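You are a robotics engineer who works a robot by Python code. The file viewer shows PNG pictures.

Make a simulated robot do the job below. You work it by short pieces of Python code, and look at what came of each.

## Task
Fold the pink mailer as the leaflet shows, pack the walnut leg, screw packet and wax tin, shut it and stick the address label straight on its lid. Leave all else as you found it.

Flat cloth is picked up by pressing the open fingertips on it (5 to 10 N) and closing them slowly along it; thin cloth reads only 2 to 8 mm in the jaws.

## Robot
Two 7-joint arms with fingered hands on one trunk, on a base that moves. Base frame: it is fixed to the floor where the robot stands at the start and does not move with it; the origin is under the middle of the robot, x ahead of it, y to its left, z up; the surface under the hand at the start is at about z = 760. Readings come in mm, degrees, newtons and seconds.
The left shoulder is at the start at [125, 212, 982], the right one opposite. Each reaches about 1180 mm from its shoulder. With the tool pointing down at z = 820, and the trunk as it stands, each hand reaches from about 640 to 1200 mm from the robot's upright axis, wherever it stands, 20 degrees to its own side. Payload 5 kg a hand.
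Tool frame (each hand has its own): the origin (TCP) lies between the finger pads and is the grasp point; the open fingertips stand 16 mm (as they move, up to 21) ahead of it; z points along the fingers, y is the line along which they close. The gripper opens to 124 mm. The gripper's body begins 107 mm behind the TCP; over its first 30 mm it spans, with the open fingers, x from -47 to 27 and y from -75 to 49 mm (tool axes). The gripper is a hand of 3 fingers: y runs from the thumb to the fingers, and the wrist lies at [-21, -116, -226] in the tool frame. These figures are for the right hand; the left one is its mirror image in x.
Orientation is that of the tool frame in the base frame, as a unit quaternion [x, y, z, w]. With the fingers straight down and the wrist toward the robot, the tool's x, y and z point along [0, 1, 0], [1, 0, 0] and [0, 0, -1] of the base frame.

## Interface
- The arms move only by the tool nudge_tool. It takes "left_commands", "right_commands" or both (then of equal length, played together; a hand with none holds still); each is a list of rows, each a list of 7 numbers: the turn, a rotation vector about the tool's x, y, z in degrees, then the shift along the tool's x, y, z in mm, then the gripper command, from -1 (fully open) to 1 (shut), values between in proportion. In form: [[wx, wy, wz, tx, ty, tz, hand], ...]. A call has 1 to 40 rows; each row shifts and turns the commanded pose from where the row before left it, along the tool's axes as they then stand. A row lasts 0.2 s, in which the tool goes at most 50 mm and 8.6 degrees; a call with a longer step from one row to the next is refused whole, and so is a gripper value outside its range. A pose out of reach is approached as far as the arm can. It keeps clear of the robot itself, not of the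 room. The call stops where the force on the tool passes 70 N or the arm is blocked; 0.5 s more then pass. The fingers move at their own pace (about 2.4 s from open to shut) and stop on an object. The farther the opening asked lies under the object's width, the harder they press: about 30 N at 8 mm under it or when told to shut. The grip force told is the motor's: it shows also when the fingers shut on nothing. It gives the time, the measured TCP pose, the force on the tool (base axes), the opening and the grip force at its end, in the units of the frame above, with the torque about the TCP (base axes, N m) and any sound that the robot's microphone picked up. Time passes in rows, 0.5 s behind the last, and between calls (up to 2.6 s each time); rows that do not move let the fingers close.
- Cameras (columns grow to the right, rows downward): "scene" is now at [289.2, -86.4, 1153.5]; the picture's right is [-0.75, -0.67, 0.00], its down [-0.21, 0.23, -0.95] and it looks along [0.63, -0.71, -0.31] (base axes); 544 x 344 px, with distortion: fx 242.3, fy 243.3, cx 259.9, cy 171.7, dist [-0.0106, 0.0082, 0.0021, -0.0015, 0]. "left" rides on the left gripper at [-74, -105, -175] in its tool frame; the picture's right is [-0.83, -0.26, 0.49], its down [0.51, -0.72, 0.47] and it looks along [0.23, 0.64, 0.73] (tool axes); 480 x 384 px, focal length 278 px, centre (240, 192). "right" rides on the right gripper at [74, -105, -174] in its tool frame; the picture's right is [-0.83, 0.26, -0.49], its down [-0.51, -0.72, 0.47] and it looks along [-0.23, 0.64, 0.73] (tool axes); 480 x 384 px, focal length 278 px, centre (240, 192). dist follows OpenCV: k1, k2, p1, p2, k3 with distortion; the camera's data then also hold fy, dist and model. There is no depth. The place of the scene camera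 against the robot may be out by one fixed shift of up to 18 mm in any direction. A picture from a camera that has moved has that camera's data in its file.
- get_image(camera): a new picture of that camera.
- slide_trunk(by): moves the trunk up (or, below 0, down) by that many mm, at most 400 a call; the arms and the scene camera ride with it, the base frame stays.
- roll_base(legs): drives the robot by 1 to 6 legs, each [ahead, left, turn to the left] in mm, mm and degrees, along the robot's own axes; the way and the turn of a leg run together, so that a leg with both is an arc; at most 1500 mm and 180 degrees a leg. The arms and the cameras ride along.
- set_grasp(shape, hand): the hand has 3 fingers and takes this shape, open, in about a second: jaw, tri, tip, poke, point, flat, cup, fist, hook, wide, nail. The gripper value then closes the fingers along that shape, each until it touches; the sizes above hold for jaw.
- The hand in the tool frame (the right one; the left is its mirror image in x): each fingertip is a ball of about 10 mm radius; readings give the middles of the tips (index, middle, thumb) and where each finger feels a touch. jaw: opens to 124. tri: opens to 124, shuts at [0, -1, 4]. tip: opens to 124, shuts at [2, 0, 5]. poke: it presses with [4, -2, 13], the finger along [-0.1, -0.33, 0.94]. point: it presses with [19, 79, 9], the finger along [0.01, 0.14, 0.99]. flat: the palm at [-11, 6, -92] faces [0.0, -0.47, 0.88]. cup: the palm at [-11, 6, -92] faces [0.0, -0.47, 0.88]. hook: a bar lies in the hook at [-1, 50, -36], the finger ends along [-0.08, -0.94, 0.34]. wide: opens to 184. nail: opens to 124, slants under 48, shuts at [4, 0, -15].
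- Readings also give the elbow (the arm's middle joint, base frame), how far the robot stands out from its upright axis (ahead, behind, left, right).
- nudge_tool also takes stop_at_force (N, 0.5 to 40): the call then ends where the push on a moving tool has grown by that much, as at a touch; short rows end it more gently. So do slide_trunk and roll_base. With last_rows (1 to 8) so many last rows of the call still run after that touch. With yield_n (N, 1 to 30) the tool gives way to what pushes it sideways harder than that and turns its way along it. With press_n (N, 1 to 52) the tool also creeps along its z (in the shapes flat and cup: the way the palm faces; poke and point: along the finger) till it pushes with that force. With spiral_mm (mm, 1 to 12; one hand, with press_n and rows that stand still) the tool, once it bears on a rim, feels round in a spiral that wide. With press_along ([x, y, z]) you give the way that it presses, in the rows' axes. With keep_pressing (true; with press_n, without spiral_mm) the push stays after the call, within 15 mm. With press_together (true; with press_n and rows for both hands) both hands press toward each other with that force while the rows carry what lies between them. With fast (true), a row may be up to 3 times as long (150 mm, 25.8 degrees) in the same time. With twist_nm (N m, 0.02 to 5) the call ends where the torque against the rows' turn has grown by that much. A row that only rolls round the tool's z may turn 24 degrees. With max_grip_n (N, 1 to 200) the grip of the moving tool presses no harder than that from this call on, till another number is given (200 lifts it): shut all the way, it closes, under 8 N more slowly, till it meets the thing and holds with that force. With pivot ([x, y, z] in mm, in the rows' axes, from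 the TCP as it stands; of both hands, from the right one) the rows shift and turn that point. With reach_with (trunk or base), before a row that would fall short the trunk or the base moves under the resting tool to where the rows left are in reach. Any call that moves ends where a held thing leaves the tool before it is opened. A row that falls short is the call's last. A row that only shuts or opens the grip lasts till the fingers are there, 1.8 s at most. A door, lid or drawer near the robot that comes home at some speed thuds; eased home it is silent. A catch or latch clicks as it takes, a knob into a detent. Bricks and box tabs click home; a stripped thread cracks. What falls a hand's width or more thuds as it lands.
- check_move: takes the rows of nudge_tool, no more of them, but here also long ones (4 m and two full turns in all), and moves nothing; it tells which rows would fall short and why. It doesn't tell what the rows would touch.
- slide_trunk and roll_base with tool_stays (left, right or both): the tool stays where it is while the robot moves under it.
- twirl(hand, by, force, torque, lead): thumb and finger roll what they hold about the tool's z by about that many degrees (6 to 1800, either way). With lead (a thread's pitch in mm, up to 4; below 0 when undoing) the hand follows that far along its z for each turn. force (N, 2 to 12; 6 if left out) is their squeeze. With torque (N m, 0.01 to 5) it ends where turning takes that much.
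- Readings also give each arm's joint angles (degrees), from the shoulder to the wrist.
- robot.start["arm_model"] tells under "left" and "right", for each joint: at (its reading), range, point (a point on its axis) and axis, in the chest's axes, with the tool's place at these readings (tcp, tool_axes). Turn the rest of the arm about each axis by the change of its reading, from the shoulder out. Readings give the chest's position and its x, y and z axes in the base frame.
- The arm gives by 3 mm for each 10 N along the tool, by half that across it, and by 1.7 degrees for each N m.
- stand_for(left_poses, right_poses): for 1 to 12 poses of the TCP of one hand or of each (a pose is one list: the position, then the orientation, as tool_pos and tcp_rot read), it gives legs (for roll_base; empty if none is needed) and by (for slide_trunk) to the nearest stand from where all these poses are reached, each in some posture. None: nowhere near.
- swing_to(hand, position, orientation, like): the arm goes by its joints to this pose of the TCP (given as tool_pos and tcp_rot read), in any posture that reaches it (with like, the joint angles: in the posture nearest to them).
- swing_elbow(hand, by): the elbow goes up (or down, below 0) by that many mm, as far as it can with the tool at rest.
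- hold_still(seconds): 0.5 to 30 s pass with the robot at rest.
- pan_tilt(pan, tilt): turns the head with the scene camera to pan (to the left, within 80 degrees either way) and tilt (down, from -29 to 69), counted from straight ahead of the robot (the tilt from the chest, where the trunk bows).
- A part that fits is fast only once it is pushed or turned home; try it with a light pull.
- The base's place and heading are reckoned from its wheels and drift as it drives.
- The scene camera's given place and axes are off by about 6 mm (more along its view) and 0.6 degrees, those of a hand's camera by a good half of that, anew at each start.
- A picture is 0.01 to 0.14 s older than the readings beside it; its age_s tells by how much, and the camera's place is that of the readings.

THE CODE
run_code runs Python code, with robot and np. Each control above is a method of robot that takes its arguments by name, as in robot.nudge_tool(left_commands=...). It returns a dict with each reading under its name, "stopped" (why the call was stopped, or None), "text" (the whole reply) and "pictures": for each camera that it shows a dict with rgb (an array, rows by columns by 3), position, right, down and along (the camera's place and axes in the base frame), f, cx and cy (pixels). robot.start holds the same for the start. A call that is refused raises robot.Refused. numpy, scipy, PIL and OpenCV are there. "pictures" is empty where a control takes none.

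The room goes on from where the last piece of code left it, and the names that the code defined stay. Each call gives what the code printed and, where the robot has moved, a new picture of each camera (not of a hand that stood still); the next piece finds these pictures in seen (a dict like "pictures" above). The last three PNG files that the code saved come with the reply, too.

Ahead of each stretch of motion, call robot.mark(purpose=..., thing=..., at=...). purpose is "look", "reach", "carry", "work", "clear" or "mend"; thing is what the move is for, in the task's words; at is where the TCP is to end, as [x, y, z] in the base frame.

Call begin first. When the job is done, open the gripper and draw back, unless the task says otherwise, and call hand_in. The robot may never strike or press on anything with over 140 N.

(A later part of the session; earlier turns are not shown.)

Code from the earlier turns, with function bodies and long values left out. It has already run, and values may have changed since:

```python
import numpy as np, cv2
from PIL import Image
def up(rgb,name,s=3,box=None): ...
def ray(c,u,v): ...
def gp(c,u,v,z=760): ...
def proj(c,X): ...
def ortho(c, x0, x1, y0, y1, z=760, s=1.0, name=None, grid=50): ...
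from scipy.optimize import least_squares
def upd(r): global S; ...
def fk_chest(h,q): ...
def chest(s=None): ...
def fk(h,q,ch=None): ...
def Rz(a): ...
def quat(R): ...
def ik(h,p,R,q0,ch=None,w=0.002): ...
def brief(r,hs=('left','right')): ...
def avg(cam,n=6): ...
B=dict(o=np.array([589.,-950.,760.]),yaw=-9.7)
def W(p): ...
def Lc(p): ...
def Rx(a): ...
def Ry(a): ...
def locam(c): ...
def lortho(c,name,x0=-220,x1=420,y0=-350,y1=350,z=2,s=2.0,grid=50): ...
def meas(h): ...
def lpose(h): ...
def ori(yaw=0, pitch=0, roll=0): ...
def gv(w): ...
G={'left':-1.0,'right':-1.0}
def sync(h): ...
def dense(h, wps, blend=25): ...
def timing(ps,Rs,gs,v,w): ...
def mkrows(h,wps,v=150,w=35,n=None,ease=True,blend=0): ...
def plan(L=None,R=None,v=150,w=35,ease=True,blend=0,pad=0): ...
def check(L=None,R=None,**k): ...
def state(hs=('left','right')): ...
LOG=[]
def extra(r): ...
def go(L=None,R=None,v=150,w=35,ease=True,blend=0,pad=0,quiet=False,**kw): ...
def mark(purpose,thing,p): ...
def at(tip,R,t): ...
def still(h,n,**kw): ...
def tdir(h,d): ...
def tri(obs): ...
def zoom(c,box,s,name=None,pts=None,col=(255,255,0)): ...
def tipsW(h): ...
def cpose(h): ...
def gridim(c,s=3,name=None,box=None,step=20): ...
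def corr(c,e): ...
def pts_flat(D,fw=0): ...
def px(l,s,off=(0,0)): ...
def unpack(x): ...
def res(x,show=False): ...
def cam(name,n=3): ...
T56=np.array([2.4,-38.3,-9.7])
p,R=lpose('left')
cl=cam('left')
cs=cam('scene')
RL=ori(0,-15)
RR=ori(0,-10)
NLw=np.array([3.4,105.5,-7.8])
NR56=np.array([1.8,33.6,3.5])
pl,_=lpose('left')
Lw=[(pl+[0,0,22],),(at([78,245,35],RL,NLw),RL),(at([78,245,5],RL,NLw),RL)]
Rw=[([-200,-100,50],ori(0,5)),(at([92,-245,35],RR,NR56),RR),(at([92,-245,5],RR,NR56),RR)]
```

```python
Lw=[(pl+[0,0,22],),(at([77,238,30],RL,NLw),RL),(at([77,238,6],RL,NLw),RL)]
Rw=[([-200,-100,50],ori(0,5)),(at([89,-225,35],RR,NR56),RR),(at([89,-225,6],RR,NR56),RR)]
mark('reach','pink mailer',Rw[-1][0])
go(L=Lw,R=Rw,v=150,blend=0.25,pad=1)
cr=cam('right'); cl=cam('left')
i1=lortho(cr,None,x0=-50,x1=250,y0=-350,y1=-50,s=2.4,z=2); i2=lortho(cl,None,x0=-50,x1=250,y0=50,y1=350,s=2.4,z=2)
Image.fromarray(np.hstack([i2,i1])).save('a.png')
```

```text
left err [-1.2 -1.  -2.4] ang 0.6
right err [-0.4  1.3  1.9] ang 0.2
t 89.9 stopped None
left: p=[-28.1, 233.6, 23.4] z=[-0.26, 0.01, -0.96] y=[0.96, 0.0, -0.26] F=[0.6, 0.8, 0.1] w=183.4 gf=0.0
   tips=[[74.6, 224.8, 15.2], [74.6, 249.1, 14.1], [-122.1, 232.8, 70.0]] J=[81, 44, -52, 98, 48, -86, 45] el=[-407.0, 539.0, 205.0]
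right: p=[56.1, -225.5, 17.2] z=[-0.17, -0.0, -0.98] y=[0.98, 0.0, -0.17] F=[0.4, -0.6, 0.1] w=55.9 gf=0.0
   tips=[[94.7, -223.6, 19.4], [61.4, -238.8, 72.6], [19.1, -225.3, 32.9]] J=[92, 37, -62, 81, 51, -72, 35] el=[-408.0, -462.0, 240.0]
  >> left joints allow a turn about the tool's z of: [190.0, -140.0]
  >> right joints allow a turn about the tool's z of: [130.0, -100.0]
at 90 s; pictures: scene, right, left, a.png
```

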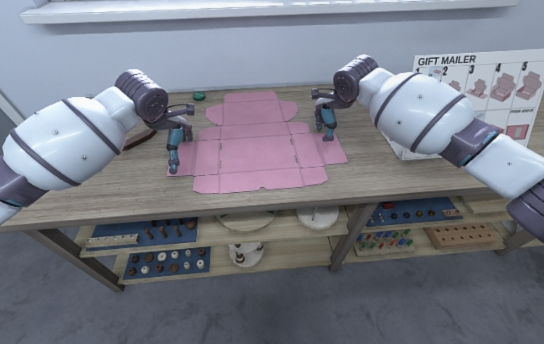

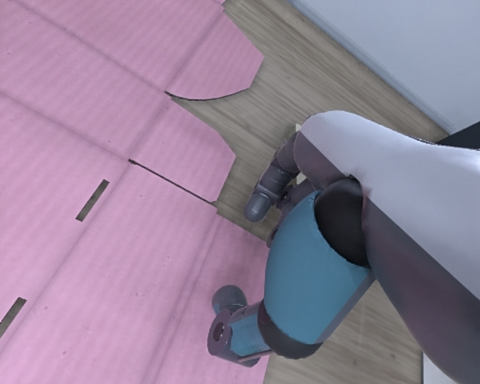

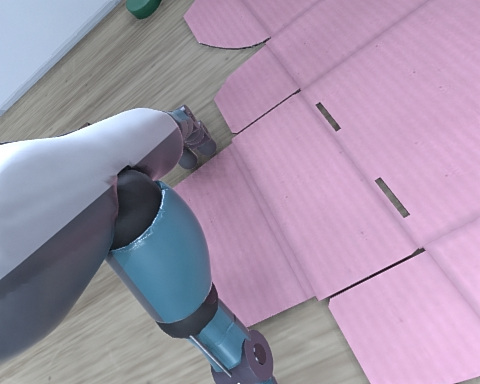

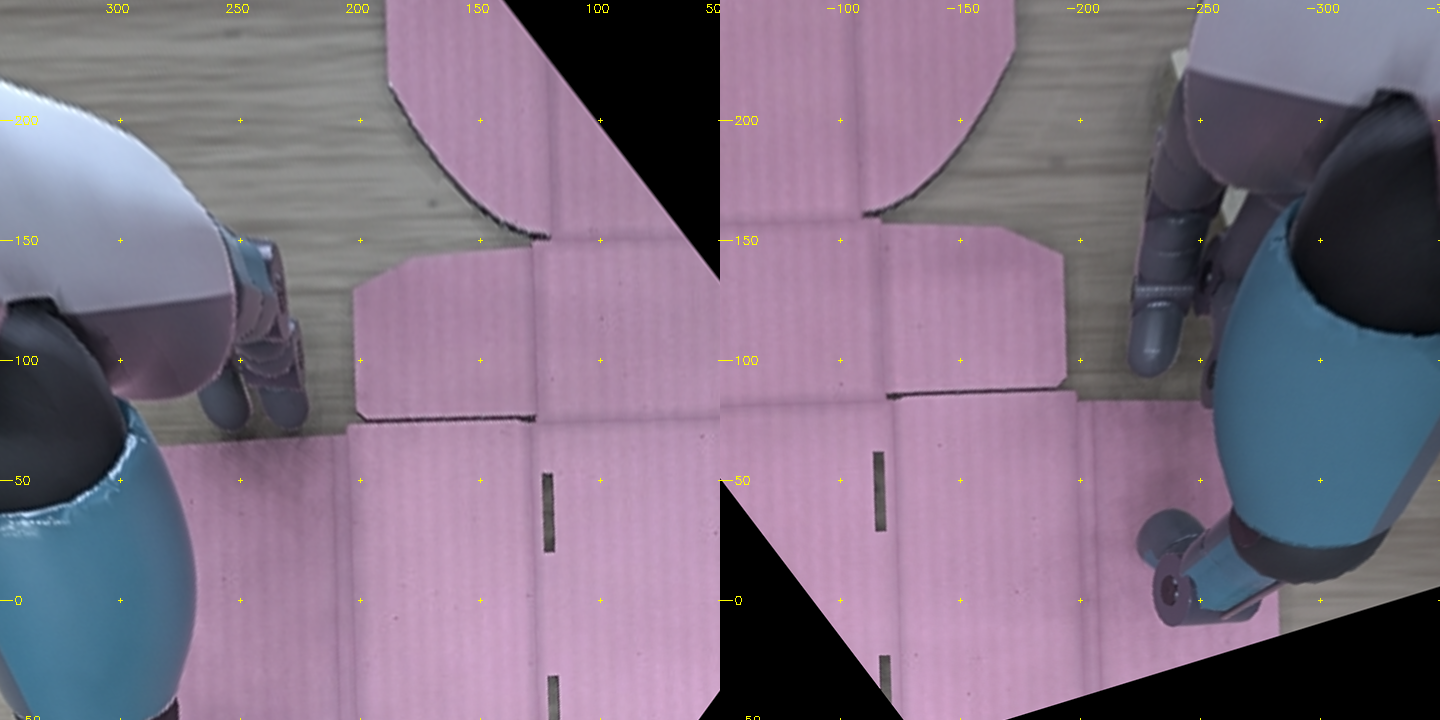

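```python
def still2(n,**kw):
    r=upd(robot.nudge_tool(**{h+'_commands':[[0,0,0,0,0,0,G[h]]]*n for h in('left','right')},**kw)); LOG.append(r); sync('left');sync('right'); print('t',r['time'],'stopped',r['stopped']); state(); extra(r); return r
mark('work','pink mailer',lpose('right')[0]+[-163,0,-8])
still2(5,press_n=3)
pl,_=lpose('left'); pr,_=lpose('right')
go(L=[(pl+[-35,0,0],)],R=[(pr+[-35,0,0],)],v=30,press_n=3)
```

```text
t 91.2 stopped None
left: p=[-28.8, 233.1, 18.8] z=[-0.26, 0.01, -0.97] y=[0.97, 0.0, -0.26] F=[-0.2, -0.6, 2.5] w=183.7 gf=0.0
   tips=[[74.0, 224.3, 11.5], [74.2, 249.2, 10.8], [-123.3, 232.0, 64.6]] J=[81, 44, -52, 98, 47, -85, 45] el=[-413.0, 545.0, 204.0]
right: p=[54.5, -226.5, 9.5] z=[-0.17, -0.0, -0.98] y=[0.98, 0.0, -0.17] F=[-0.2, 0.3, -0.5] w=55.9 gf=0.3
   tips=[[93.0, -224.6, 11.7], [59.8, -239.7, 64.9], [17.5, -226.3, 25.2]] J=[91, 37, -62, 80, 50, -72, 35] el=[-408.0, -460.0, 234.0]
  >> left_mean force: [0.01, -0.12, 0.85]
  >> left_touch: [-, [10.2, 106.7, -9.6], -]
  >> right_mean force: [-0.03, -0.21, -0.11]
  >> left joints allow a turn about the tool's z of: [190.0, -140.0]
  >> right joints allow a turn about the tool's z of: [130.0, -100.0]
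left err [-1.4  0.6  2.7] ang 0.3
right err [-0.3  0.1 -0.9] ang 0.2
t 93.1 stopped None
left: p=[-65.2, 233.7, 21.5] z=[-0.26, 0.01, -0.97] y=[0.97, 0.0, -0.26] F=[1.2, 0.5, 1.1] w=183.8 gf=0.1
   tips=[[38.9, 224.7, 13.0], [37.1, 248.8, 13.4], [-159.4, 232.5, 67.7]] J=[78, 47, -51, 104, 47, -86, 48] el=[-429.0, 562.0, 204.0]
right: p=[19.2, -226.3, 8.6] z=[-0.17, -0.0, -0.99] y=[0.99, 0.0, -0.17] F=[1.0, 0.6, 0.4] w=55.8 gf=0.1
   tips=[[58.4, -224.3, 10.7], [24.3, -239.6, 64.1], [-17.2, -223.6, 24.0]] J=[89, 41, -61, 88, 49, -73, 38] el=[-431.0, -482.0, 231.0]
  >> left_touch: [-, [12.8, 104.6, -9.1], -]
  >> right_touch: [[3.7, 35.0, 2.3], -, -]
  >> left joints allow a turn about the tool's z of: [200.0, -130.0]
  >> right joints allow a turn about the tool's z of: [150.0, -120.0]
at 93 s; pictures: scene, right, left
```

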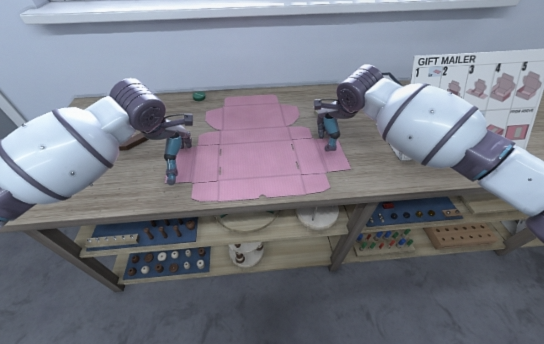

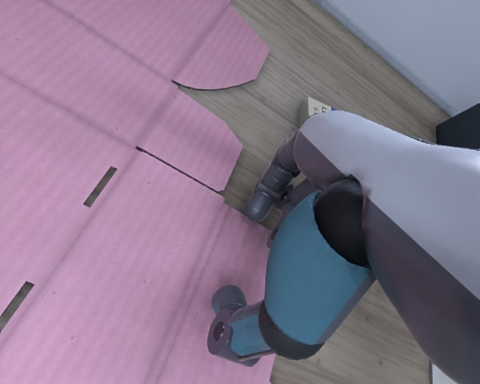

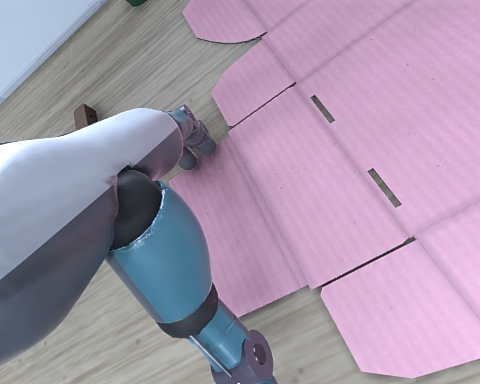

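```python
pl,_=lpose('left'); pr,_=lpose('right')
go(L=[(pl+[-124,0,-0.8],)],R=[(pr+[-127,0,0],)],v=40,press_n=3)
cr=cam('right'); cl=cam('left'); cs=cam('scene')
lortho(cs,'a.png',x0=-380,x1=300,y0=-400,y1=400,s=1.6,z=2)
i1=lortho(cr,None,x0=-300,x1=50,y0=-350,y1=-20,s=2.2,z=2); i2=lortho(cl,None,x0=-300,x1=50,y0=20,y1=350,s=2.2,z=2)
Image.fromarray(np.hstack([i2,i1])).save('b.png')
```

```text
left err [ 0.5  0.5 -0.3] ang 0.2
right err [0.6 0.3 0. ] ang 0.2
t 97.0 stopped None
left: p=[-188.7, 234.2, 20.4] z=[-0.26, 0.01, -0.97] y=[0.97, 0.0, -0.26] F=[0.5, 0.7, 2.4] w=183.8 gf=0.0
   tips=[[-86.9, 225.7, 13.2], [-84.5, 249.0, 12.8], [-283.0, 233.0, 66.3]] J=[70, 55, -49, 123, 46, -89, 57] el=[-497.0, 612.0, 204.0]
right: p=[-107.3, -226.1, 8.6] z=[-0.17, -0.0, -0.99] y=[0.99, 0.0, -0.17] F=[0.7, -0.0, 3.1] w=56.2 gf=0.1
   tips=[[-68.5, -223.6, 10.9], [-102.3, -239.3, 64.1], [-143.7, -223.4, 23.9]] J=[81, 52, -59, 109, 46, -76, 48] el=[-512.0, -545.0, 225.0]
  >> left_touch: [-, [14.0, 106.5, -10.2], -]
  >> right_touch: [[6.0, 35.3, 3.5], -, -]
  >> left joints allow a turn about the tool's z of: [230.0, -110.0]
  >> right joints allow a turn about the tool's z of: [120.0, -210.0]
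at 97 s; pictures: scene, right, left, a.png, b.png
```

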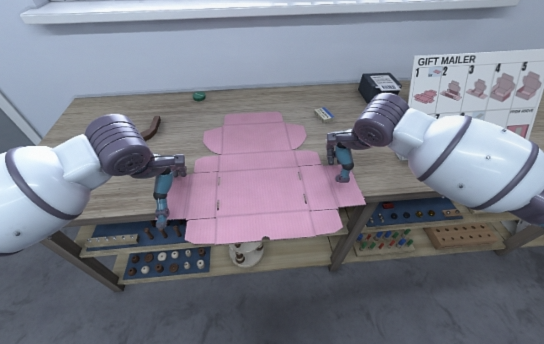

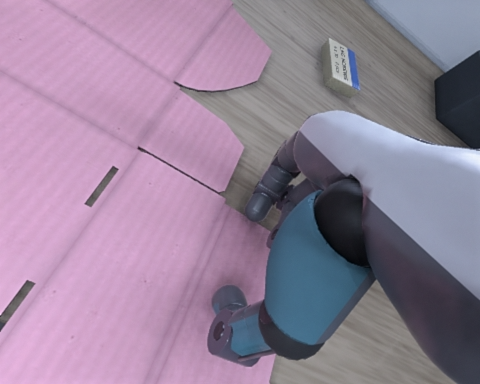

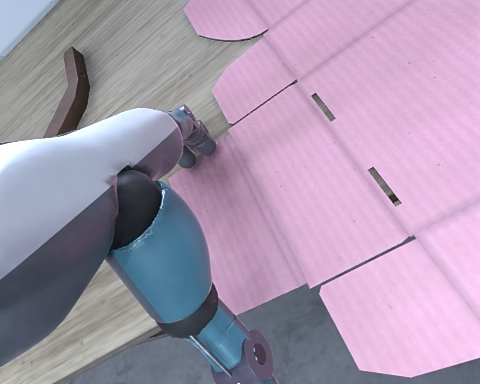

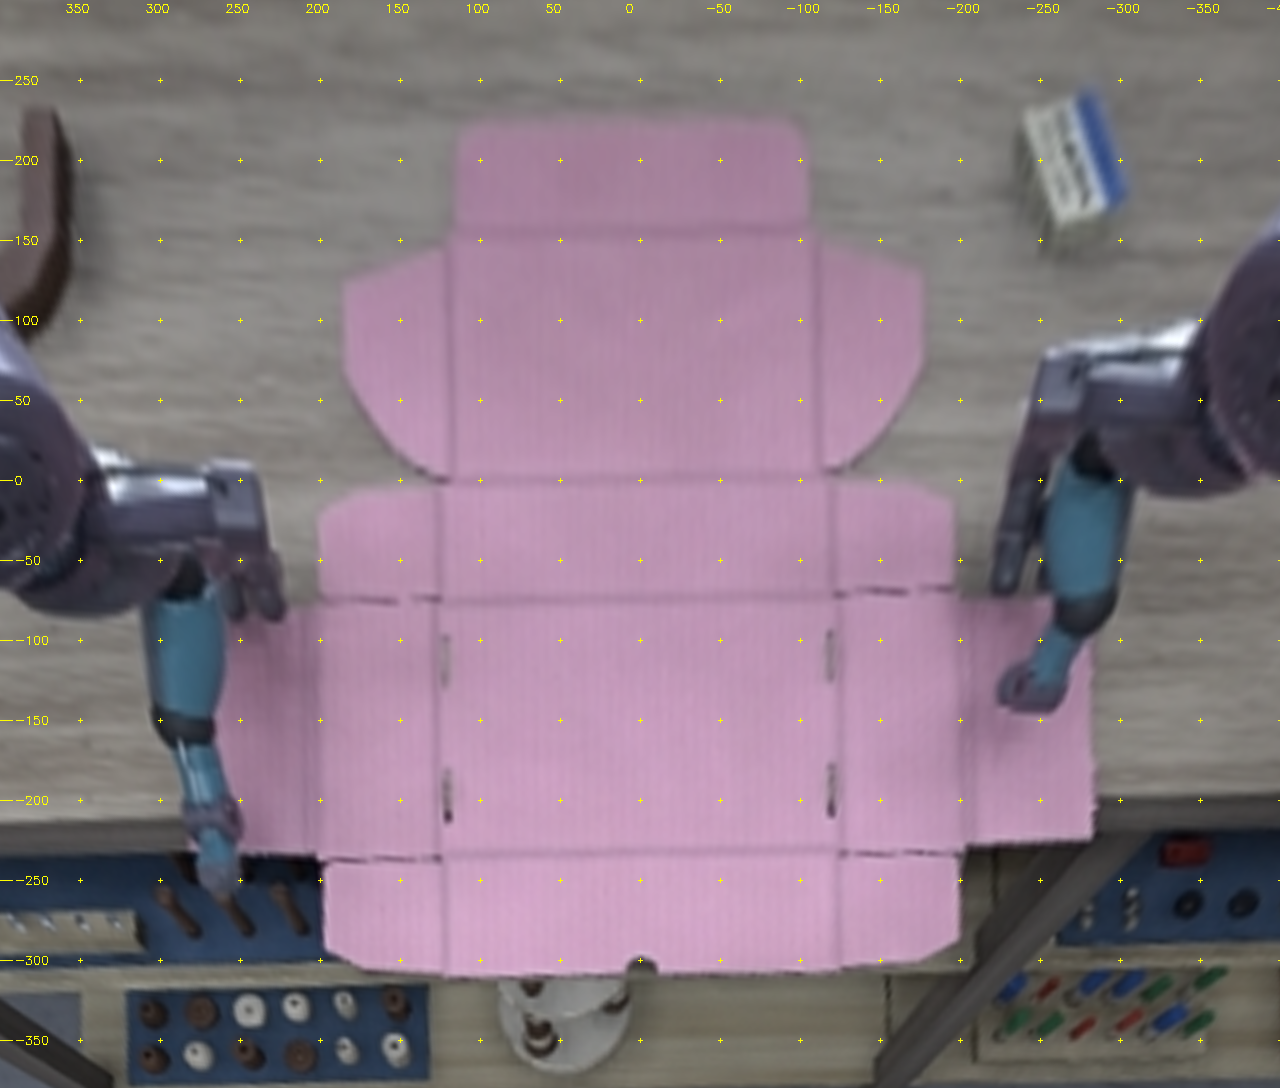

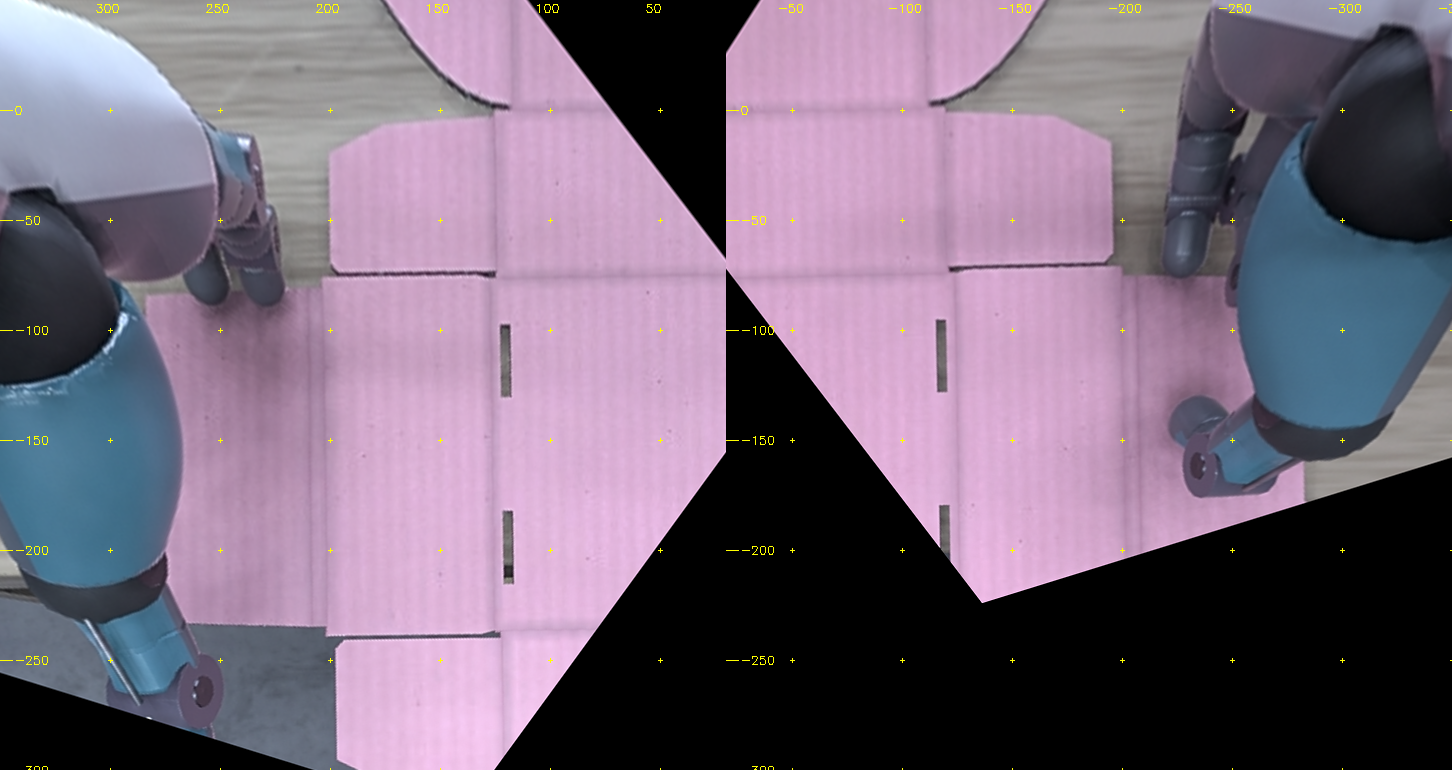

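```python
B['o']=W([-154.3,0.8,0]); B['yaw']=-5.4
pl,_=lpose('left'); pr,_=lpose('right')
Rf=ori(0,40)
Lw=[(pl+[8,0,25],),([60,130,45],ori(-50,0)),([122,38,25],ori(-90)),([122,38,0],)]
Rw=[(pr+[6,0,25],),(at([-120,-120,50],ori(0,22),T56),ori(0,22)),(at([-185,-50,20],Rf,T56),Rf),(at([-180,-50,-20],Rf,T56),Rf)]
arc=[(at([79-216*np.cos(a)-11.5*np.sin(a),-50,1+216*np.sin(a)-11.5*np.cos(a)],Rf,T56),Rf) for a in np.radians([0,20,40,55])]
check(L=Lw,R=Rw+arc,v=170)
```

```text
19 rows: every row is in reach
left fingertips at the last pose, as now bent (base frame): [[551.0, -1002.0, 778.0], [575.0, -1006.0, 778.0], [579.0, -800.0, 779.0]]
right fingertips at the last pose, as now bent (base frame): [[446.0, -980.0, 978.0], [382.0, -989.0, 988.0], [386.0, -974.0, 930.0]]
at 97 s; pictures: scene
```

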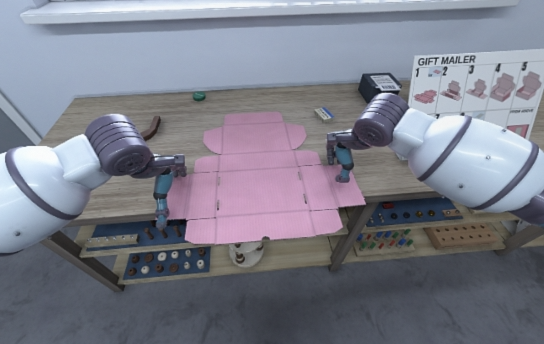

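```python
mark('reach','pink mailer',Rw[-1][0])
go(L=Lw,R=Rw,v=150,blend=0.2,pad=1)
mark('work','pink mailer back wall',[122,38,-7])
still('left',6,press_n=10,keep_pressing=True)
```

```text
left err [-0.1  1.1 -0.9] ang 0.5
right err [ 0.5  0.3 -0.3] ang 0.2
t 100.7 stopped None
left: p=[121.9, 39.1, -0.9] z=[-0.01, -0.0, -1.0] y=[-0.0, -1.0, 0.0] F=[-0.2, -0.7, 0.0] w=183.8 gf=0.1
   tips=[[113.1, -60.9, 18.9], [137.4, -63.1, 17.2], [121.7, 142.1, 18.8]] J=[85, 30, -56, 82, 85, -72, -48] el=[-193.0, 441.0, 185.0]
right: p=[-143.9, -52.1, -3.1] z=[0.64, -0.0, -0.77] y=[0.77, -0.0, 0.64] F=[-0.2, -0.3, 0.7] w=56.4 gf=0.1
   tips=[[-120.5, -50.0, 26.3], [-183.0, -65.2, 36.6], [-179.1, -49.2, -21.0]] J=[51, 47, -77, 137, -46, -80, 83] el=[-489.0, -501.0, 91.0]
  >> left joints allow a turn about the tool's z of: [130.0, -200.0]
  >> right joints allow a turn about the tool's z of: [140.0, -300.0]
t 102.0 stopped None
left: p=[122.2, 37.9, -7.4] z=[0.0, -0.01, -1.0] y=[-0.0, -1.0, 0.01] F=[-0.8, 1.0, 10.7] w=183.8 gf=0.2
   tips=[[113.0, -61.9, 13.1], [135.7, -64.5, 12.9], [122.9, 142.3, 11.5]] J=[84, 30, -56, 81, 85, -71, -49] el=[-194.0, 439.0, 186.0]
  >> left_mean force: [0.17, 0.68, 6.16]
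  >> left_still pressing with: 10
  >> left_touch: [-, [13.9, 106.8, -8.6], [0.7, -104.3, -11.1]]
  >> right_mean force: [-0.26, 0.13, -0.04]
  >> left joints allow a turn about the tool's z of: [130.0, -140.0]
at 102 s; pictures: scene, right, left
```

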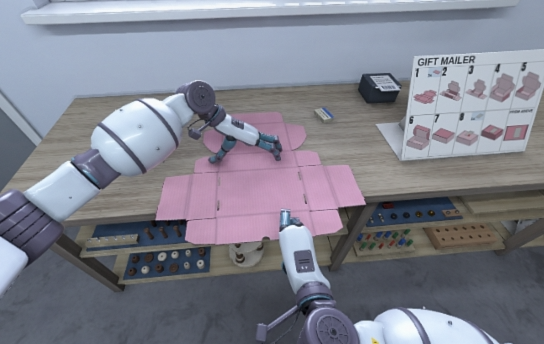

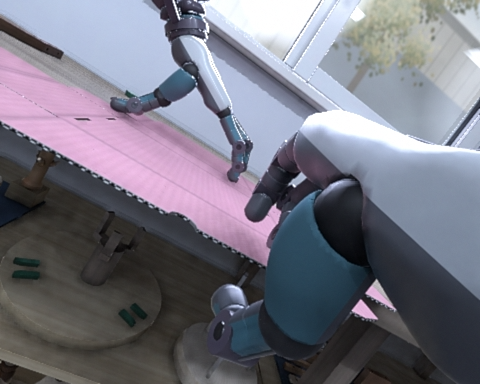

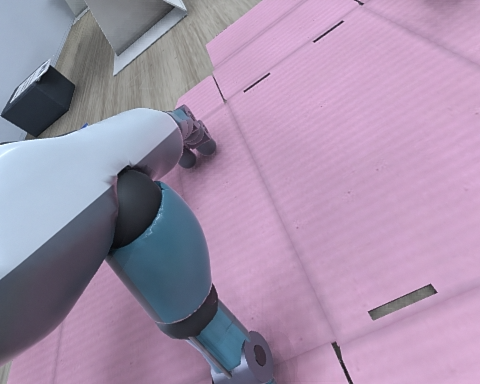

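```python
def barc(a,r=216,d=11.5,y=-50):
    a=np.radians(a); return np.array([79-r*np.cos(a)-d*np.sin(a),y,1+r*np.sin(a)-d*np.cos(a)])
Rw=[(at([-139,-50,-19],Rf,T56),Rf)]+[(at(barc(a),Rf,T56),Rf) for a in (0,8,16,25)]
mark('work','pink mailer back crease',Rw[-1][0])
go(R=Rw,v=60,blend=0.1,pad=4)
cl=cam('left')
```

```text
right err [-0.4 -1.7  0.5] ang 0.3
t 106.1 stopped None
right: p=[-86.5, -54.1, 99.6] z=[0.64, -0.0, -0.77] y=[0.77, -0.0, 0.64] F=[-0.9, 0.2, -1.9] w=55.7 gf=0.0
   tips=[[-63.1, -52.0, 129.0], [-125.6, -67.1, 139.2], [-121.7, -51.1, 81.7]] J=[61, 45, -70, 142, -30, -83, 74] el=[-424.0, -494.0, 117.0]
  >> left_mean force: [-0.3, 1.94, 11.57]
  >> left_still pressing with: 10
  >> left_touch: [-, [9.6, 106.8, -8.4], [-1.0, -103.8, -11.0]]
  >> right_mean force: [-0.26, -0.2, -1.8]
  >> right_touch: [-, -, [2.5, -31.0, -12.2]]
  >> right joints allow a turn about the tool's z of: [120.0, -320.0]
at 106 s; pictures: scene, right
```

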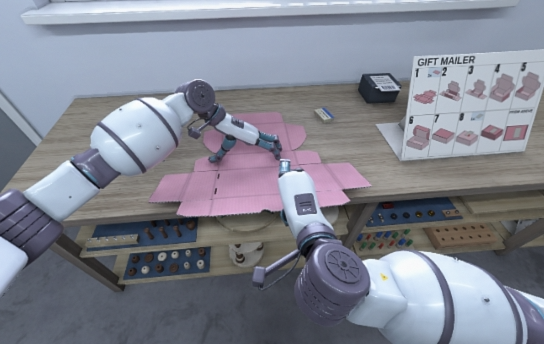

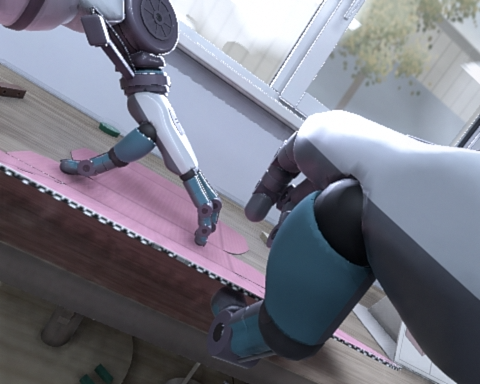

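```python
Rw=[(at(barc(a),Rf,T56),Rf) for a in (33,42,51,60)]
mark('work','pink mailer back crease',Rw[-1][0])
go(R=Rw,v=70,blend=0.1,pad=4)
cl=cam('left'); cs=cam('scene'); cr=cam('right')
up(cl['rgb'],'a.png',2)
```

```text
right err [ 0.4  0.6 -0.1] ang 0.3
t 109.5 stopped None
right: p=[-3.0, -51.8, 199.4] z=[0.64, -0.0, -0.77] y=[0.77, -0.0, 0.64] F=[-1.6, 0.2, -1.5] w=55.8 gf=0.1
   tips=[[20.4, -49.8, 228.8], [-42.2, -64.9, 239.0], [-39.5, -50.7, 181.9]] J=[74, 41, -61, 139, -11, -85, 67] el=[-345.0, -477.0, 154.0]
  >> left_mean force: [1.81, -0.07, 9.24]
  >> left_still pressing with: 10
  >> left_touch: [-, [10.1, 106.8, -9.1], [-1.1, -102.6, -10.9]]
  >> right_mean force: [-0.98, 0.25, -1.38]
  >> right_touch: [-, -, [1.2, -30.0, -8.0]]
  >> right joints allow a turn about the tool's z of: [100.0, -310.0]
at 110 s; pictures: scene, right, a.png
```

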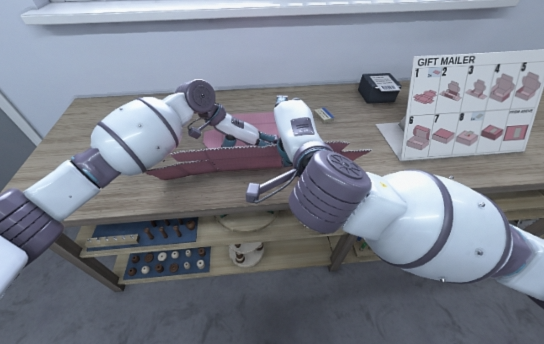

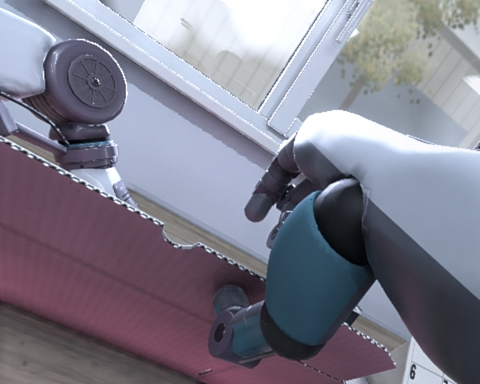

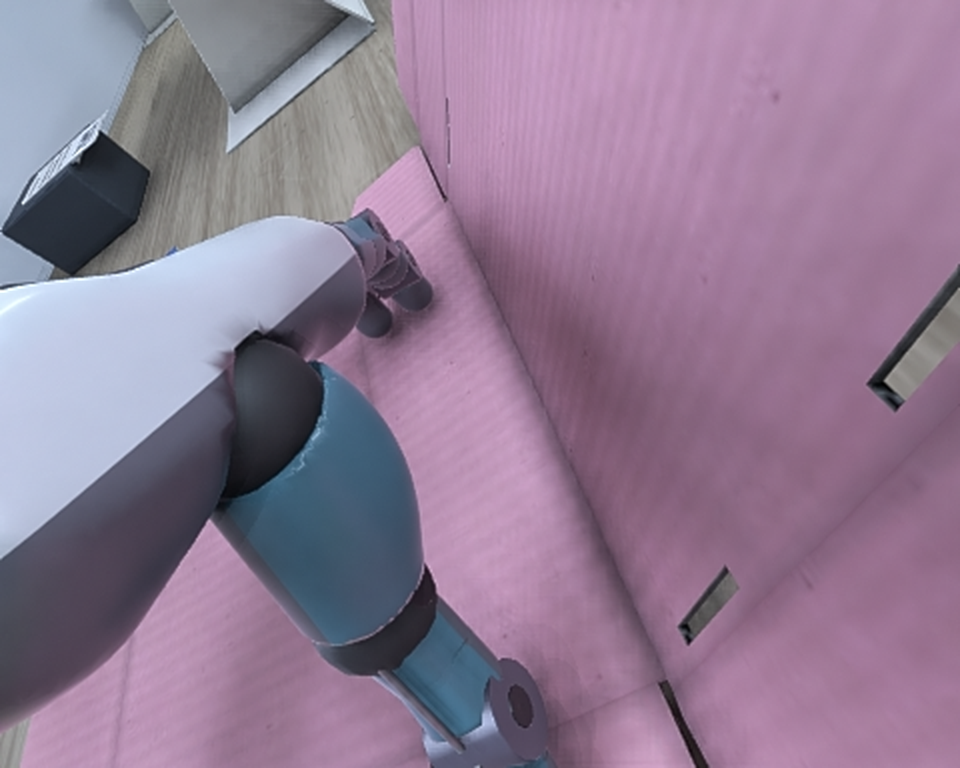

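```python
def T(R=np.eye(3),t=(0,0,0)):
    M=np.eye(4);M[:3,:3]=R;M[:3,3]=t;return M
a_,b_=79.0,125.5
def model(q):
    g=lambda k:q.get(k,0.0)
    base=T(Rz(g('yaw')),(g('x'),g('y'),1+g('z')))@T(t=(a_,0,0))@T(Ry(g('pitch')))@T(t=(-a_,0,0))@T(Rx(g('roll')))
    F={'base':base}; Pn={'base':[(-a_,-b_),(a_,-b_),(a_,b_),(-a_,b_)]}
    F['fw']=base@T(t=(-a_,0,0))@T(Ry(g('fw'))); Pn['fw']=[(0,-123),(0,123),(-75,123),(-75,11),(-66,0),(-75,-11),(-75,-123)]
    F['bw']=base@T(t=(a_,0,0))@T(Ry(-g('bw'))); Pn['bw']=[(0,-123),(0,123),(75.5,123),(75.5,-123)]
    F['lid']=F['bw']@T(t=(76,0,0))@T(Ry(-g('lid'))); Pn['lid']=[(0,-115),(0,115),(153,115),(153,-115)]
    F['tk']=F['lid']@T(t=(153,0,0))@T(Ry(-g('tk'))); Pn['tk']=[(0,-110),(0,110),(55,108),(68,96),(68,-96),(55,-108)]
    for s,n in((1,'L'),(-1,'R')):
        F['ef'+n]=F['fw']@T(t=(0,s*123,0))@T(Rx(s*g('ef'+n))); Pn['ef'+n]=[(-3,0),(-4,s*70),(-7,s*74),(-57,s*74),(-70,s*49),(-74,0)]
        F['eb'+n]=F['bw']@T(t=(0,s*123,0))@T(Rx(s*g('eb'+n))); Pn['eb'+n]=[(3,0),(4,s*70),(7,s*74),(57,s*74),(70,s*49),(74,0)]
        F['so'+n]=base@T(t=(0,s*b_,0))@T(Rx(s*g('so'+n))); Pn['so'+n]=[(-80,0),(80,0),(80,s*76),(-80,s*76)]
        F['st'+n]=F['so'+n]@T(t=(0,s*76,0))@T(Rx(s*g('st'+n))); Pn['st'+n]=[(-76,0),(76,0),(76,s*6.3),(-76,s*6.3)]
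        F['si'+n]=F['st'+n]@T(t=(0,s*6.3,0))@T(Rx(s*g('si'+n))); Pn['si'+n]=[(-76,0),(76,0),(73.5,s*73.5),(-73.5,s*73.5)]
        F['du'+n]=F['lid']@T(t=(0,s*115,0))@T(Rx(s*g('du'+n))); Pn['du'+n]=[(2,0),(8,s*20),(25,s*40),(65,s*65),(124,s*65),(148,0)]
        for sx,m in((1,'B'),(-1,'F')):
            F['sl'+m+n]=base; Pn['sl'+m+n]=[(sx*26,s*118),(sx*58,s*118),(sx*58,s*122),(sx*26,s*122)]
    return {k:(np.c_[np.array(Pn[k],float),np.zeros(len(Pn[k])),np.ones(len(Pn[k]))]@F[k].T)[:,:3] for k in Pn},F
def overlay(c,q,s=3,name=None,box=None,only=None):
    H,Wd=c['rgb'].shape[:2]; box=box or (0,0,Wd,H)
    im=gridim(c,s,None,box); lc=locam(c)
    for k,Pq in model(q)[0].items():
        if only and not any(k.startswith(o) for o in only): continue
        for i in range(len(Pq)):
            seg=np.linspace(Pq[i],Pq[(i+1)%len(Pq)],12); ok=((seg-lc['position'])@lc['along'])>25
            if ok.sum()<2: continue
            uv=(proj(lc,seg[ok])-box[:2]+.5)*s
            if np.abs(uv).max()>2e4: continue
            cv2.polylines(im,[(uv*16).astype(np.int32)],False,(0,255,120),1,cv2.LINE_AA,4)
    if name: Image.fromarray(im).save(name)
    return im
def fitq(q,free,obs,prior=None):
    # obs: list of (cam,{(panel,idx):(u,v)})
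    def f(x):
        qq=dict(q,**dict(zip(free,x))); M=model(qq)[0]; r=[]
        for c_,ob in obs: r+=list((proj(locam(c_),[M[k][i] for k,i in ob])-np.array(list(ob.values()))).ravel())
        return np.r_[r,[(xx-q.get(k,0))/(prior or {}).get(k,60) for k,xx in zip(free,x)]]
    s=least_squares(f,[q.get(k,0.) for k in free],loss='soft_l1'); out=dict(q,**{k:round(float(v),1) for k,v in zip(free,s.x)})
    print('res',s.fun[:-len(free)].round(1)); print(out); return out
Rw=[(at(barc(a),Rf,T56),Rf) for a in (52,44)]
mark('work','pink mailer back crease',Rw[-1][0])
go(R=Rw,v=70,blend=0.1,pad=4)
cl=cam('left'); cs=cam('scene'); cr=cam('right')
overlay(cl,dict(pitch=44,bw=44),2,'a.png'); overlay(cs,dict(pitch=44,bw=44),5,'b.png',(130,80,390,230));
```

```text
right err [1.7 0.1 0.1] ang 0.3
t 112.4 stopped None
right: p=[-47.1, -52.3, 160.1] z=[0.64, -0.0, -0.77] y=[0.77, -0.0, 0.64] F=[0.4, -0.9, -0.4] w=55.7 gf=0.0
   tips=[[-23.6, -50.1, 189.4], [-86.1, -65.3, 199.9], [-82.3, -52.6, 143.8]] J=[68, 43, -64, 142, -19, -86, 69] el=[-381.0, -487.0, 135.0]
  >> left_mean force: [0.23, 0.26, 9.45]
  >> left_still pressing with: 10
  >> left_touch: [-, [11.3, 106.9, -8.6], [0.6, -102.9, -11.5]]
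  >> right_mean force: [-0.58, -0.27, -0.84]
  >> right_touch: [-, -, [0.4, -28.2, -10.9]]
  >> right joints allow a turn about the tool's z of: [110.0, -320.0]
at 112 s; pictures: scene, right, a.png, b.png
```

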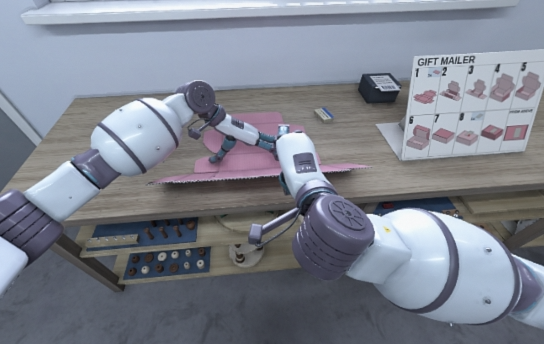

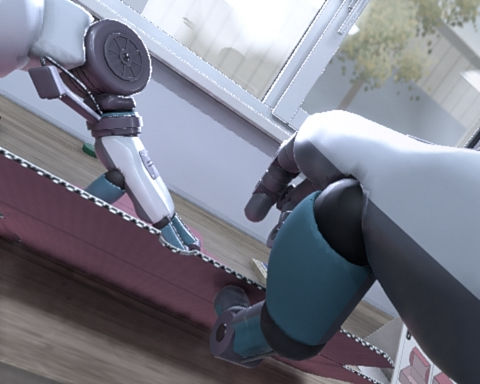

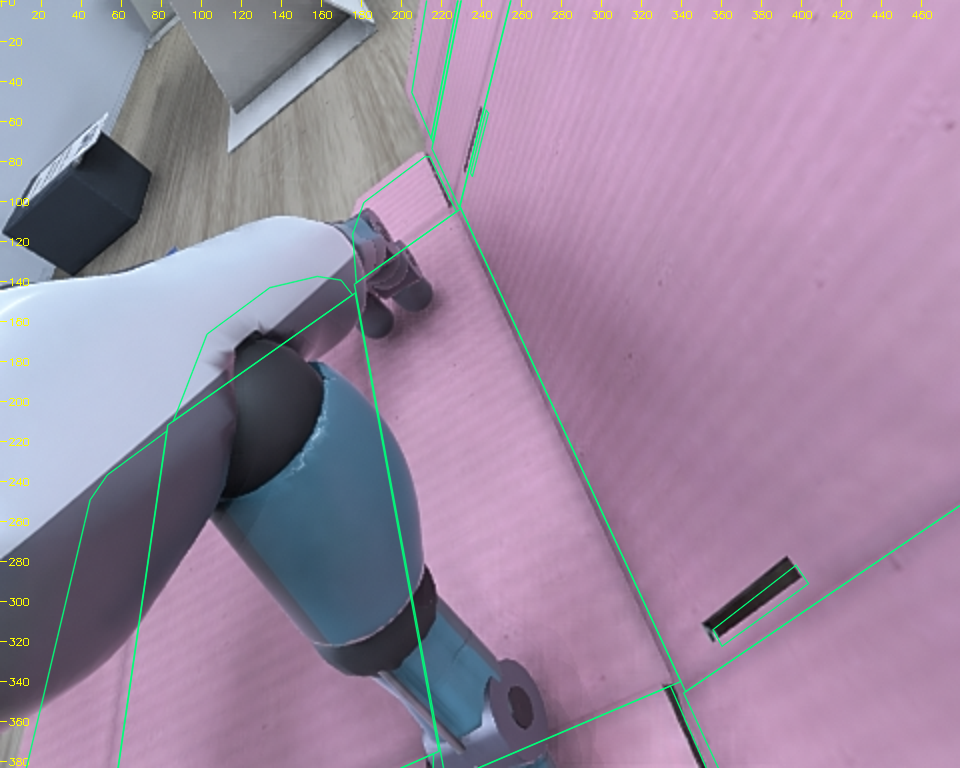

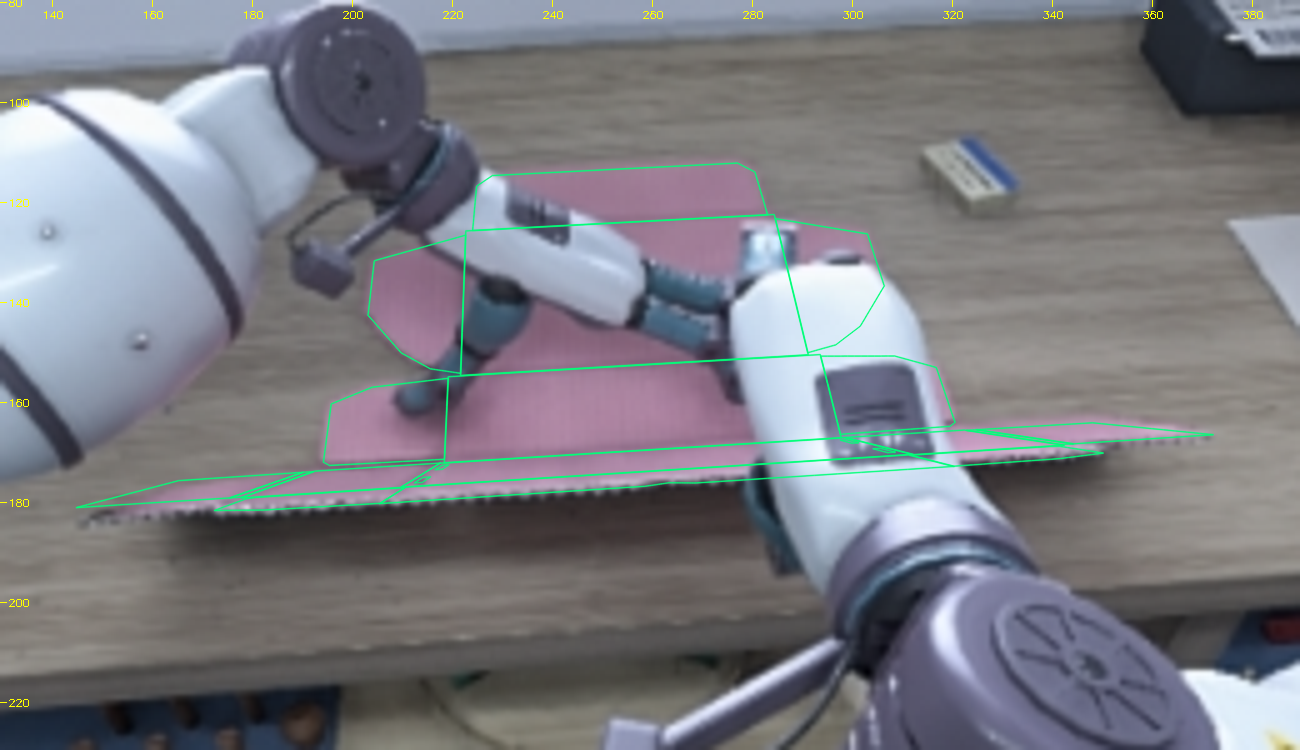

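```python
def mean_force(r,h):
    return Rz(-B['yaw'])@np.array(r[h+'_mean force'])
for a2 in (30,16):
    Rw=[(at(barc(a),Rf,T56),Rf) for a in (a2+7,a2)]
    mark('work','pink mailer back crease',Rw[-1][0])
    r=go(R=Rw,v=70,blend=0.1,pad=4)
    f=mean_force(r,'right'); print(a2,'normal',-(f[0]*np.sin(np.radians(a2))+f[2]*np.cos(np.radians(a2))))
cl=cam('left'); cs=cam('scene'); cr=cam('right')
overlay(cl,dict(pitch=16,bw=16),2,'a.png'); overlay(cs,dict(pitch=16,bw=16),5,'b.png',(130,80,390,230));
```

```text
right err [ 1.  -0.4 -0.5] ang 0.3
t 114.4 stopped None
right: p=[-77.2, -52.8, 115.7] z=[0.64, -0.0, -0.77] y=[0.77, -0.0, 0.64] F=[0.7, -0.5, -0.2] w=55.7 gf=0.1
   tips=[[-53.9, -50.7, 145.1], [-116.4, -65.9, 155.3], [-113.2, -53.0, 98.6]] J=[63, 44, -68, 143, -27, -84, 72] el=[-415.0, -492.0, 119.0]
  >> left_mean force: [-0.3, 1.59, 10.48]
  >> left_still pressing with: 10
  >> left_touch: [-, [12.6, 105.9, -7.9], [-0.1, -102.4, -11.1]]
  >> right_mean force: [-0.39, 0.35, -0.71]
  >> right_touch: [-, -, [0.1, -29.2, -12.9]]
  >> right joints allow a turn about the tool's z of: [110.0, -320.0]
30 normal 0.825481574615292
right err [-0.6  1.2  0.3] ang 0.4
t 116.6 stopped None
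right: p=[-96.9, -51.2, 67.0] z=[0.64, -0.0, -0.77] y=[0.77, -0.0, 0.64] F=[0.2, 0.4, -0.4] w=55.7 gf=0.0
   tips=[[-73.3, -49.2, 96.3], [-135.8, -64.3, 106.9], [-133.5, -50.1, 49.4]] J=[58, 45, -71, 140, -34, -81, 76] el=[-441.0, -494.0, 106.0]
  >> left_mean force: [-0.94, 1.45, 10.51]
  >> left_still pressing with: 10
  >> left_touch: [-, [12.8, 106.4, -8.3], [0.0, -104.4, -10.9]]
  >> right_mean force: [-0.04, 0.36, -0.1]
  >> right joints allow a turn about the tool's z of: [120.0, -320.0]
16 normal 0.11644104828450337
at 117 s; pictures: scene, right, a.png, b.png
```

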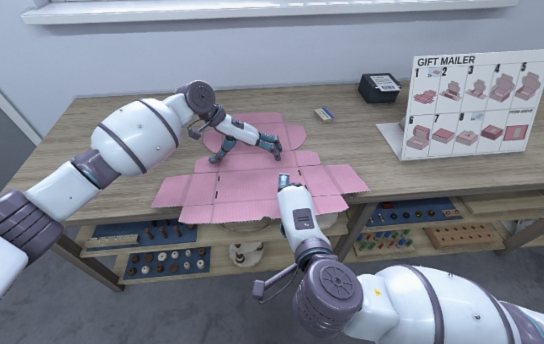

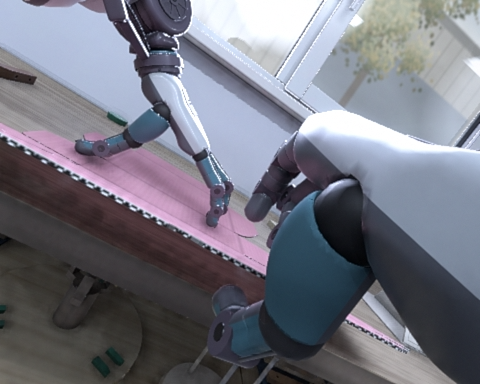

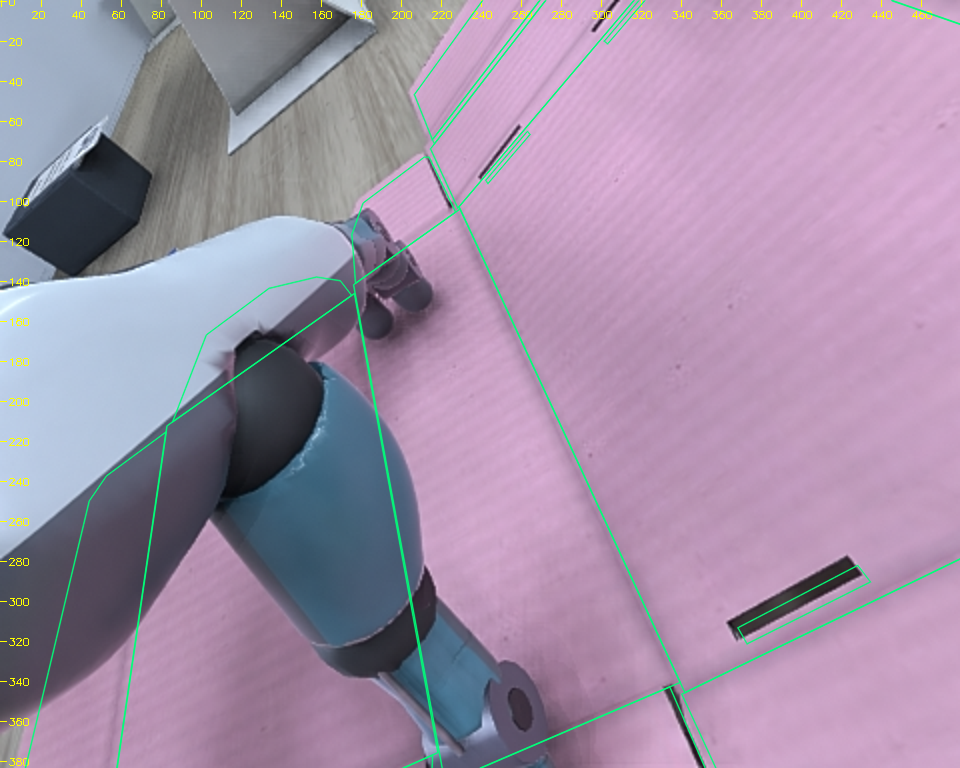

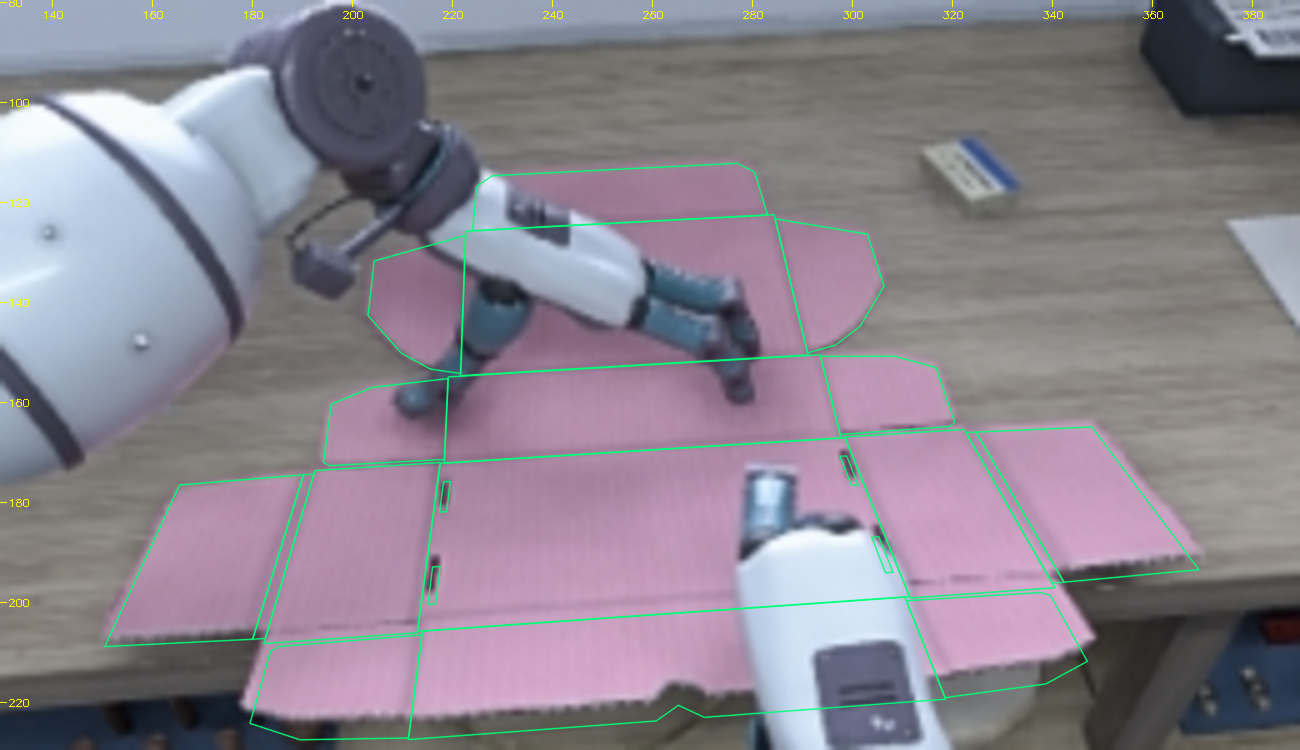

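```python
RLh=Ry(-3)@ori(-90)
print(RLh.round(2))
pl,_=lpose('left')
Lw=[(pl+[-5,0,30],),([8,103,45],RLh),([8,103,0],)]
Rw=[(at(barc(6),Rf,T56),Rf),(at([-139,-50,-15],Rf,T56),Rf),(at([-139,-50,-16],Rf,T56),Rf)]
mark('reach','pink mailer base',[8,103,-7])
go(L=Lw[:2],R=Rw,v=110,blend=0.2,quiet=True)
go(L=Lw[2:],v=50)
still('left',6,press_n=18,keep_pressing=True)
cl=cam('left'); cs=cam('scene'); cr=cam('right')
overlay(cl,dict(bw=20),2,'a.png'); overlay(cs,dict(bw=20),5,'b.png',(130,70,390,250));
```

```text
[[ 1.    0.    0.05]
 [ 0.   -1.    0.  ]
 [ 0.05  0.   -1.  ]]
  >> left joints allow a turn about the tool's z of: [160.0, -120.0]
  >> right joints allow a turn about the tool's z of: [140.0, -310.0]
left err [ 2.3 -0.3  0.2] ang 0.0
t 120.9 stopped None
left: p=[10.3, 102.7, 0.2] z=[0.04, 0.01, -1.0] y=[0.0, -1.0, -0.01] F=[0.7, -1.0, 0.4] w=183.3 gf=0.1
   tips=[[1.1, 2.4, 18.1], [25.3, 0.2, 18.2], [8.8, 205.0, 20.7]] J=[76, 45, -54, 105, 82, -68, -40] el=[-271.0, 549.0, 184.0]
  >> left joints allow a turn about the tool's z of: [160.0, -120.0]
t 122.6 stopped None
left: p=[8.3, 102.6, -8.2] z=[0.05, -0.01, -1.0] y=[0.01, -1.0, 0.01] F=[-1.1, 2.4, 17.6] w=184.0 gf=0.1
   tips=[[-1.5, 0.3, 11.5], [22.6, -0.5, 12.2], [7.0, 206.3, 10.9]] J=[75, 45, -54, 105, 82, -66, -42] el=[-275.0, 549.0, 176.0]
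  >> left_mean force: [-0.18, 1.96, 12.28]
  >> left_still pressing with: 18
  >> left_touch: [[-9.4, 101.8, -10.4], [10.0, 108.2, -8.5], [0.8, -104.1, -12.3]]
  >> right_mean force: [0.0, 0.17, -0.11]
  >> left joints allow a turn about the tool's z of: [160.0, -130.0]
at 123 s; pictures: scene, right, left, a.png, b.png
```

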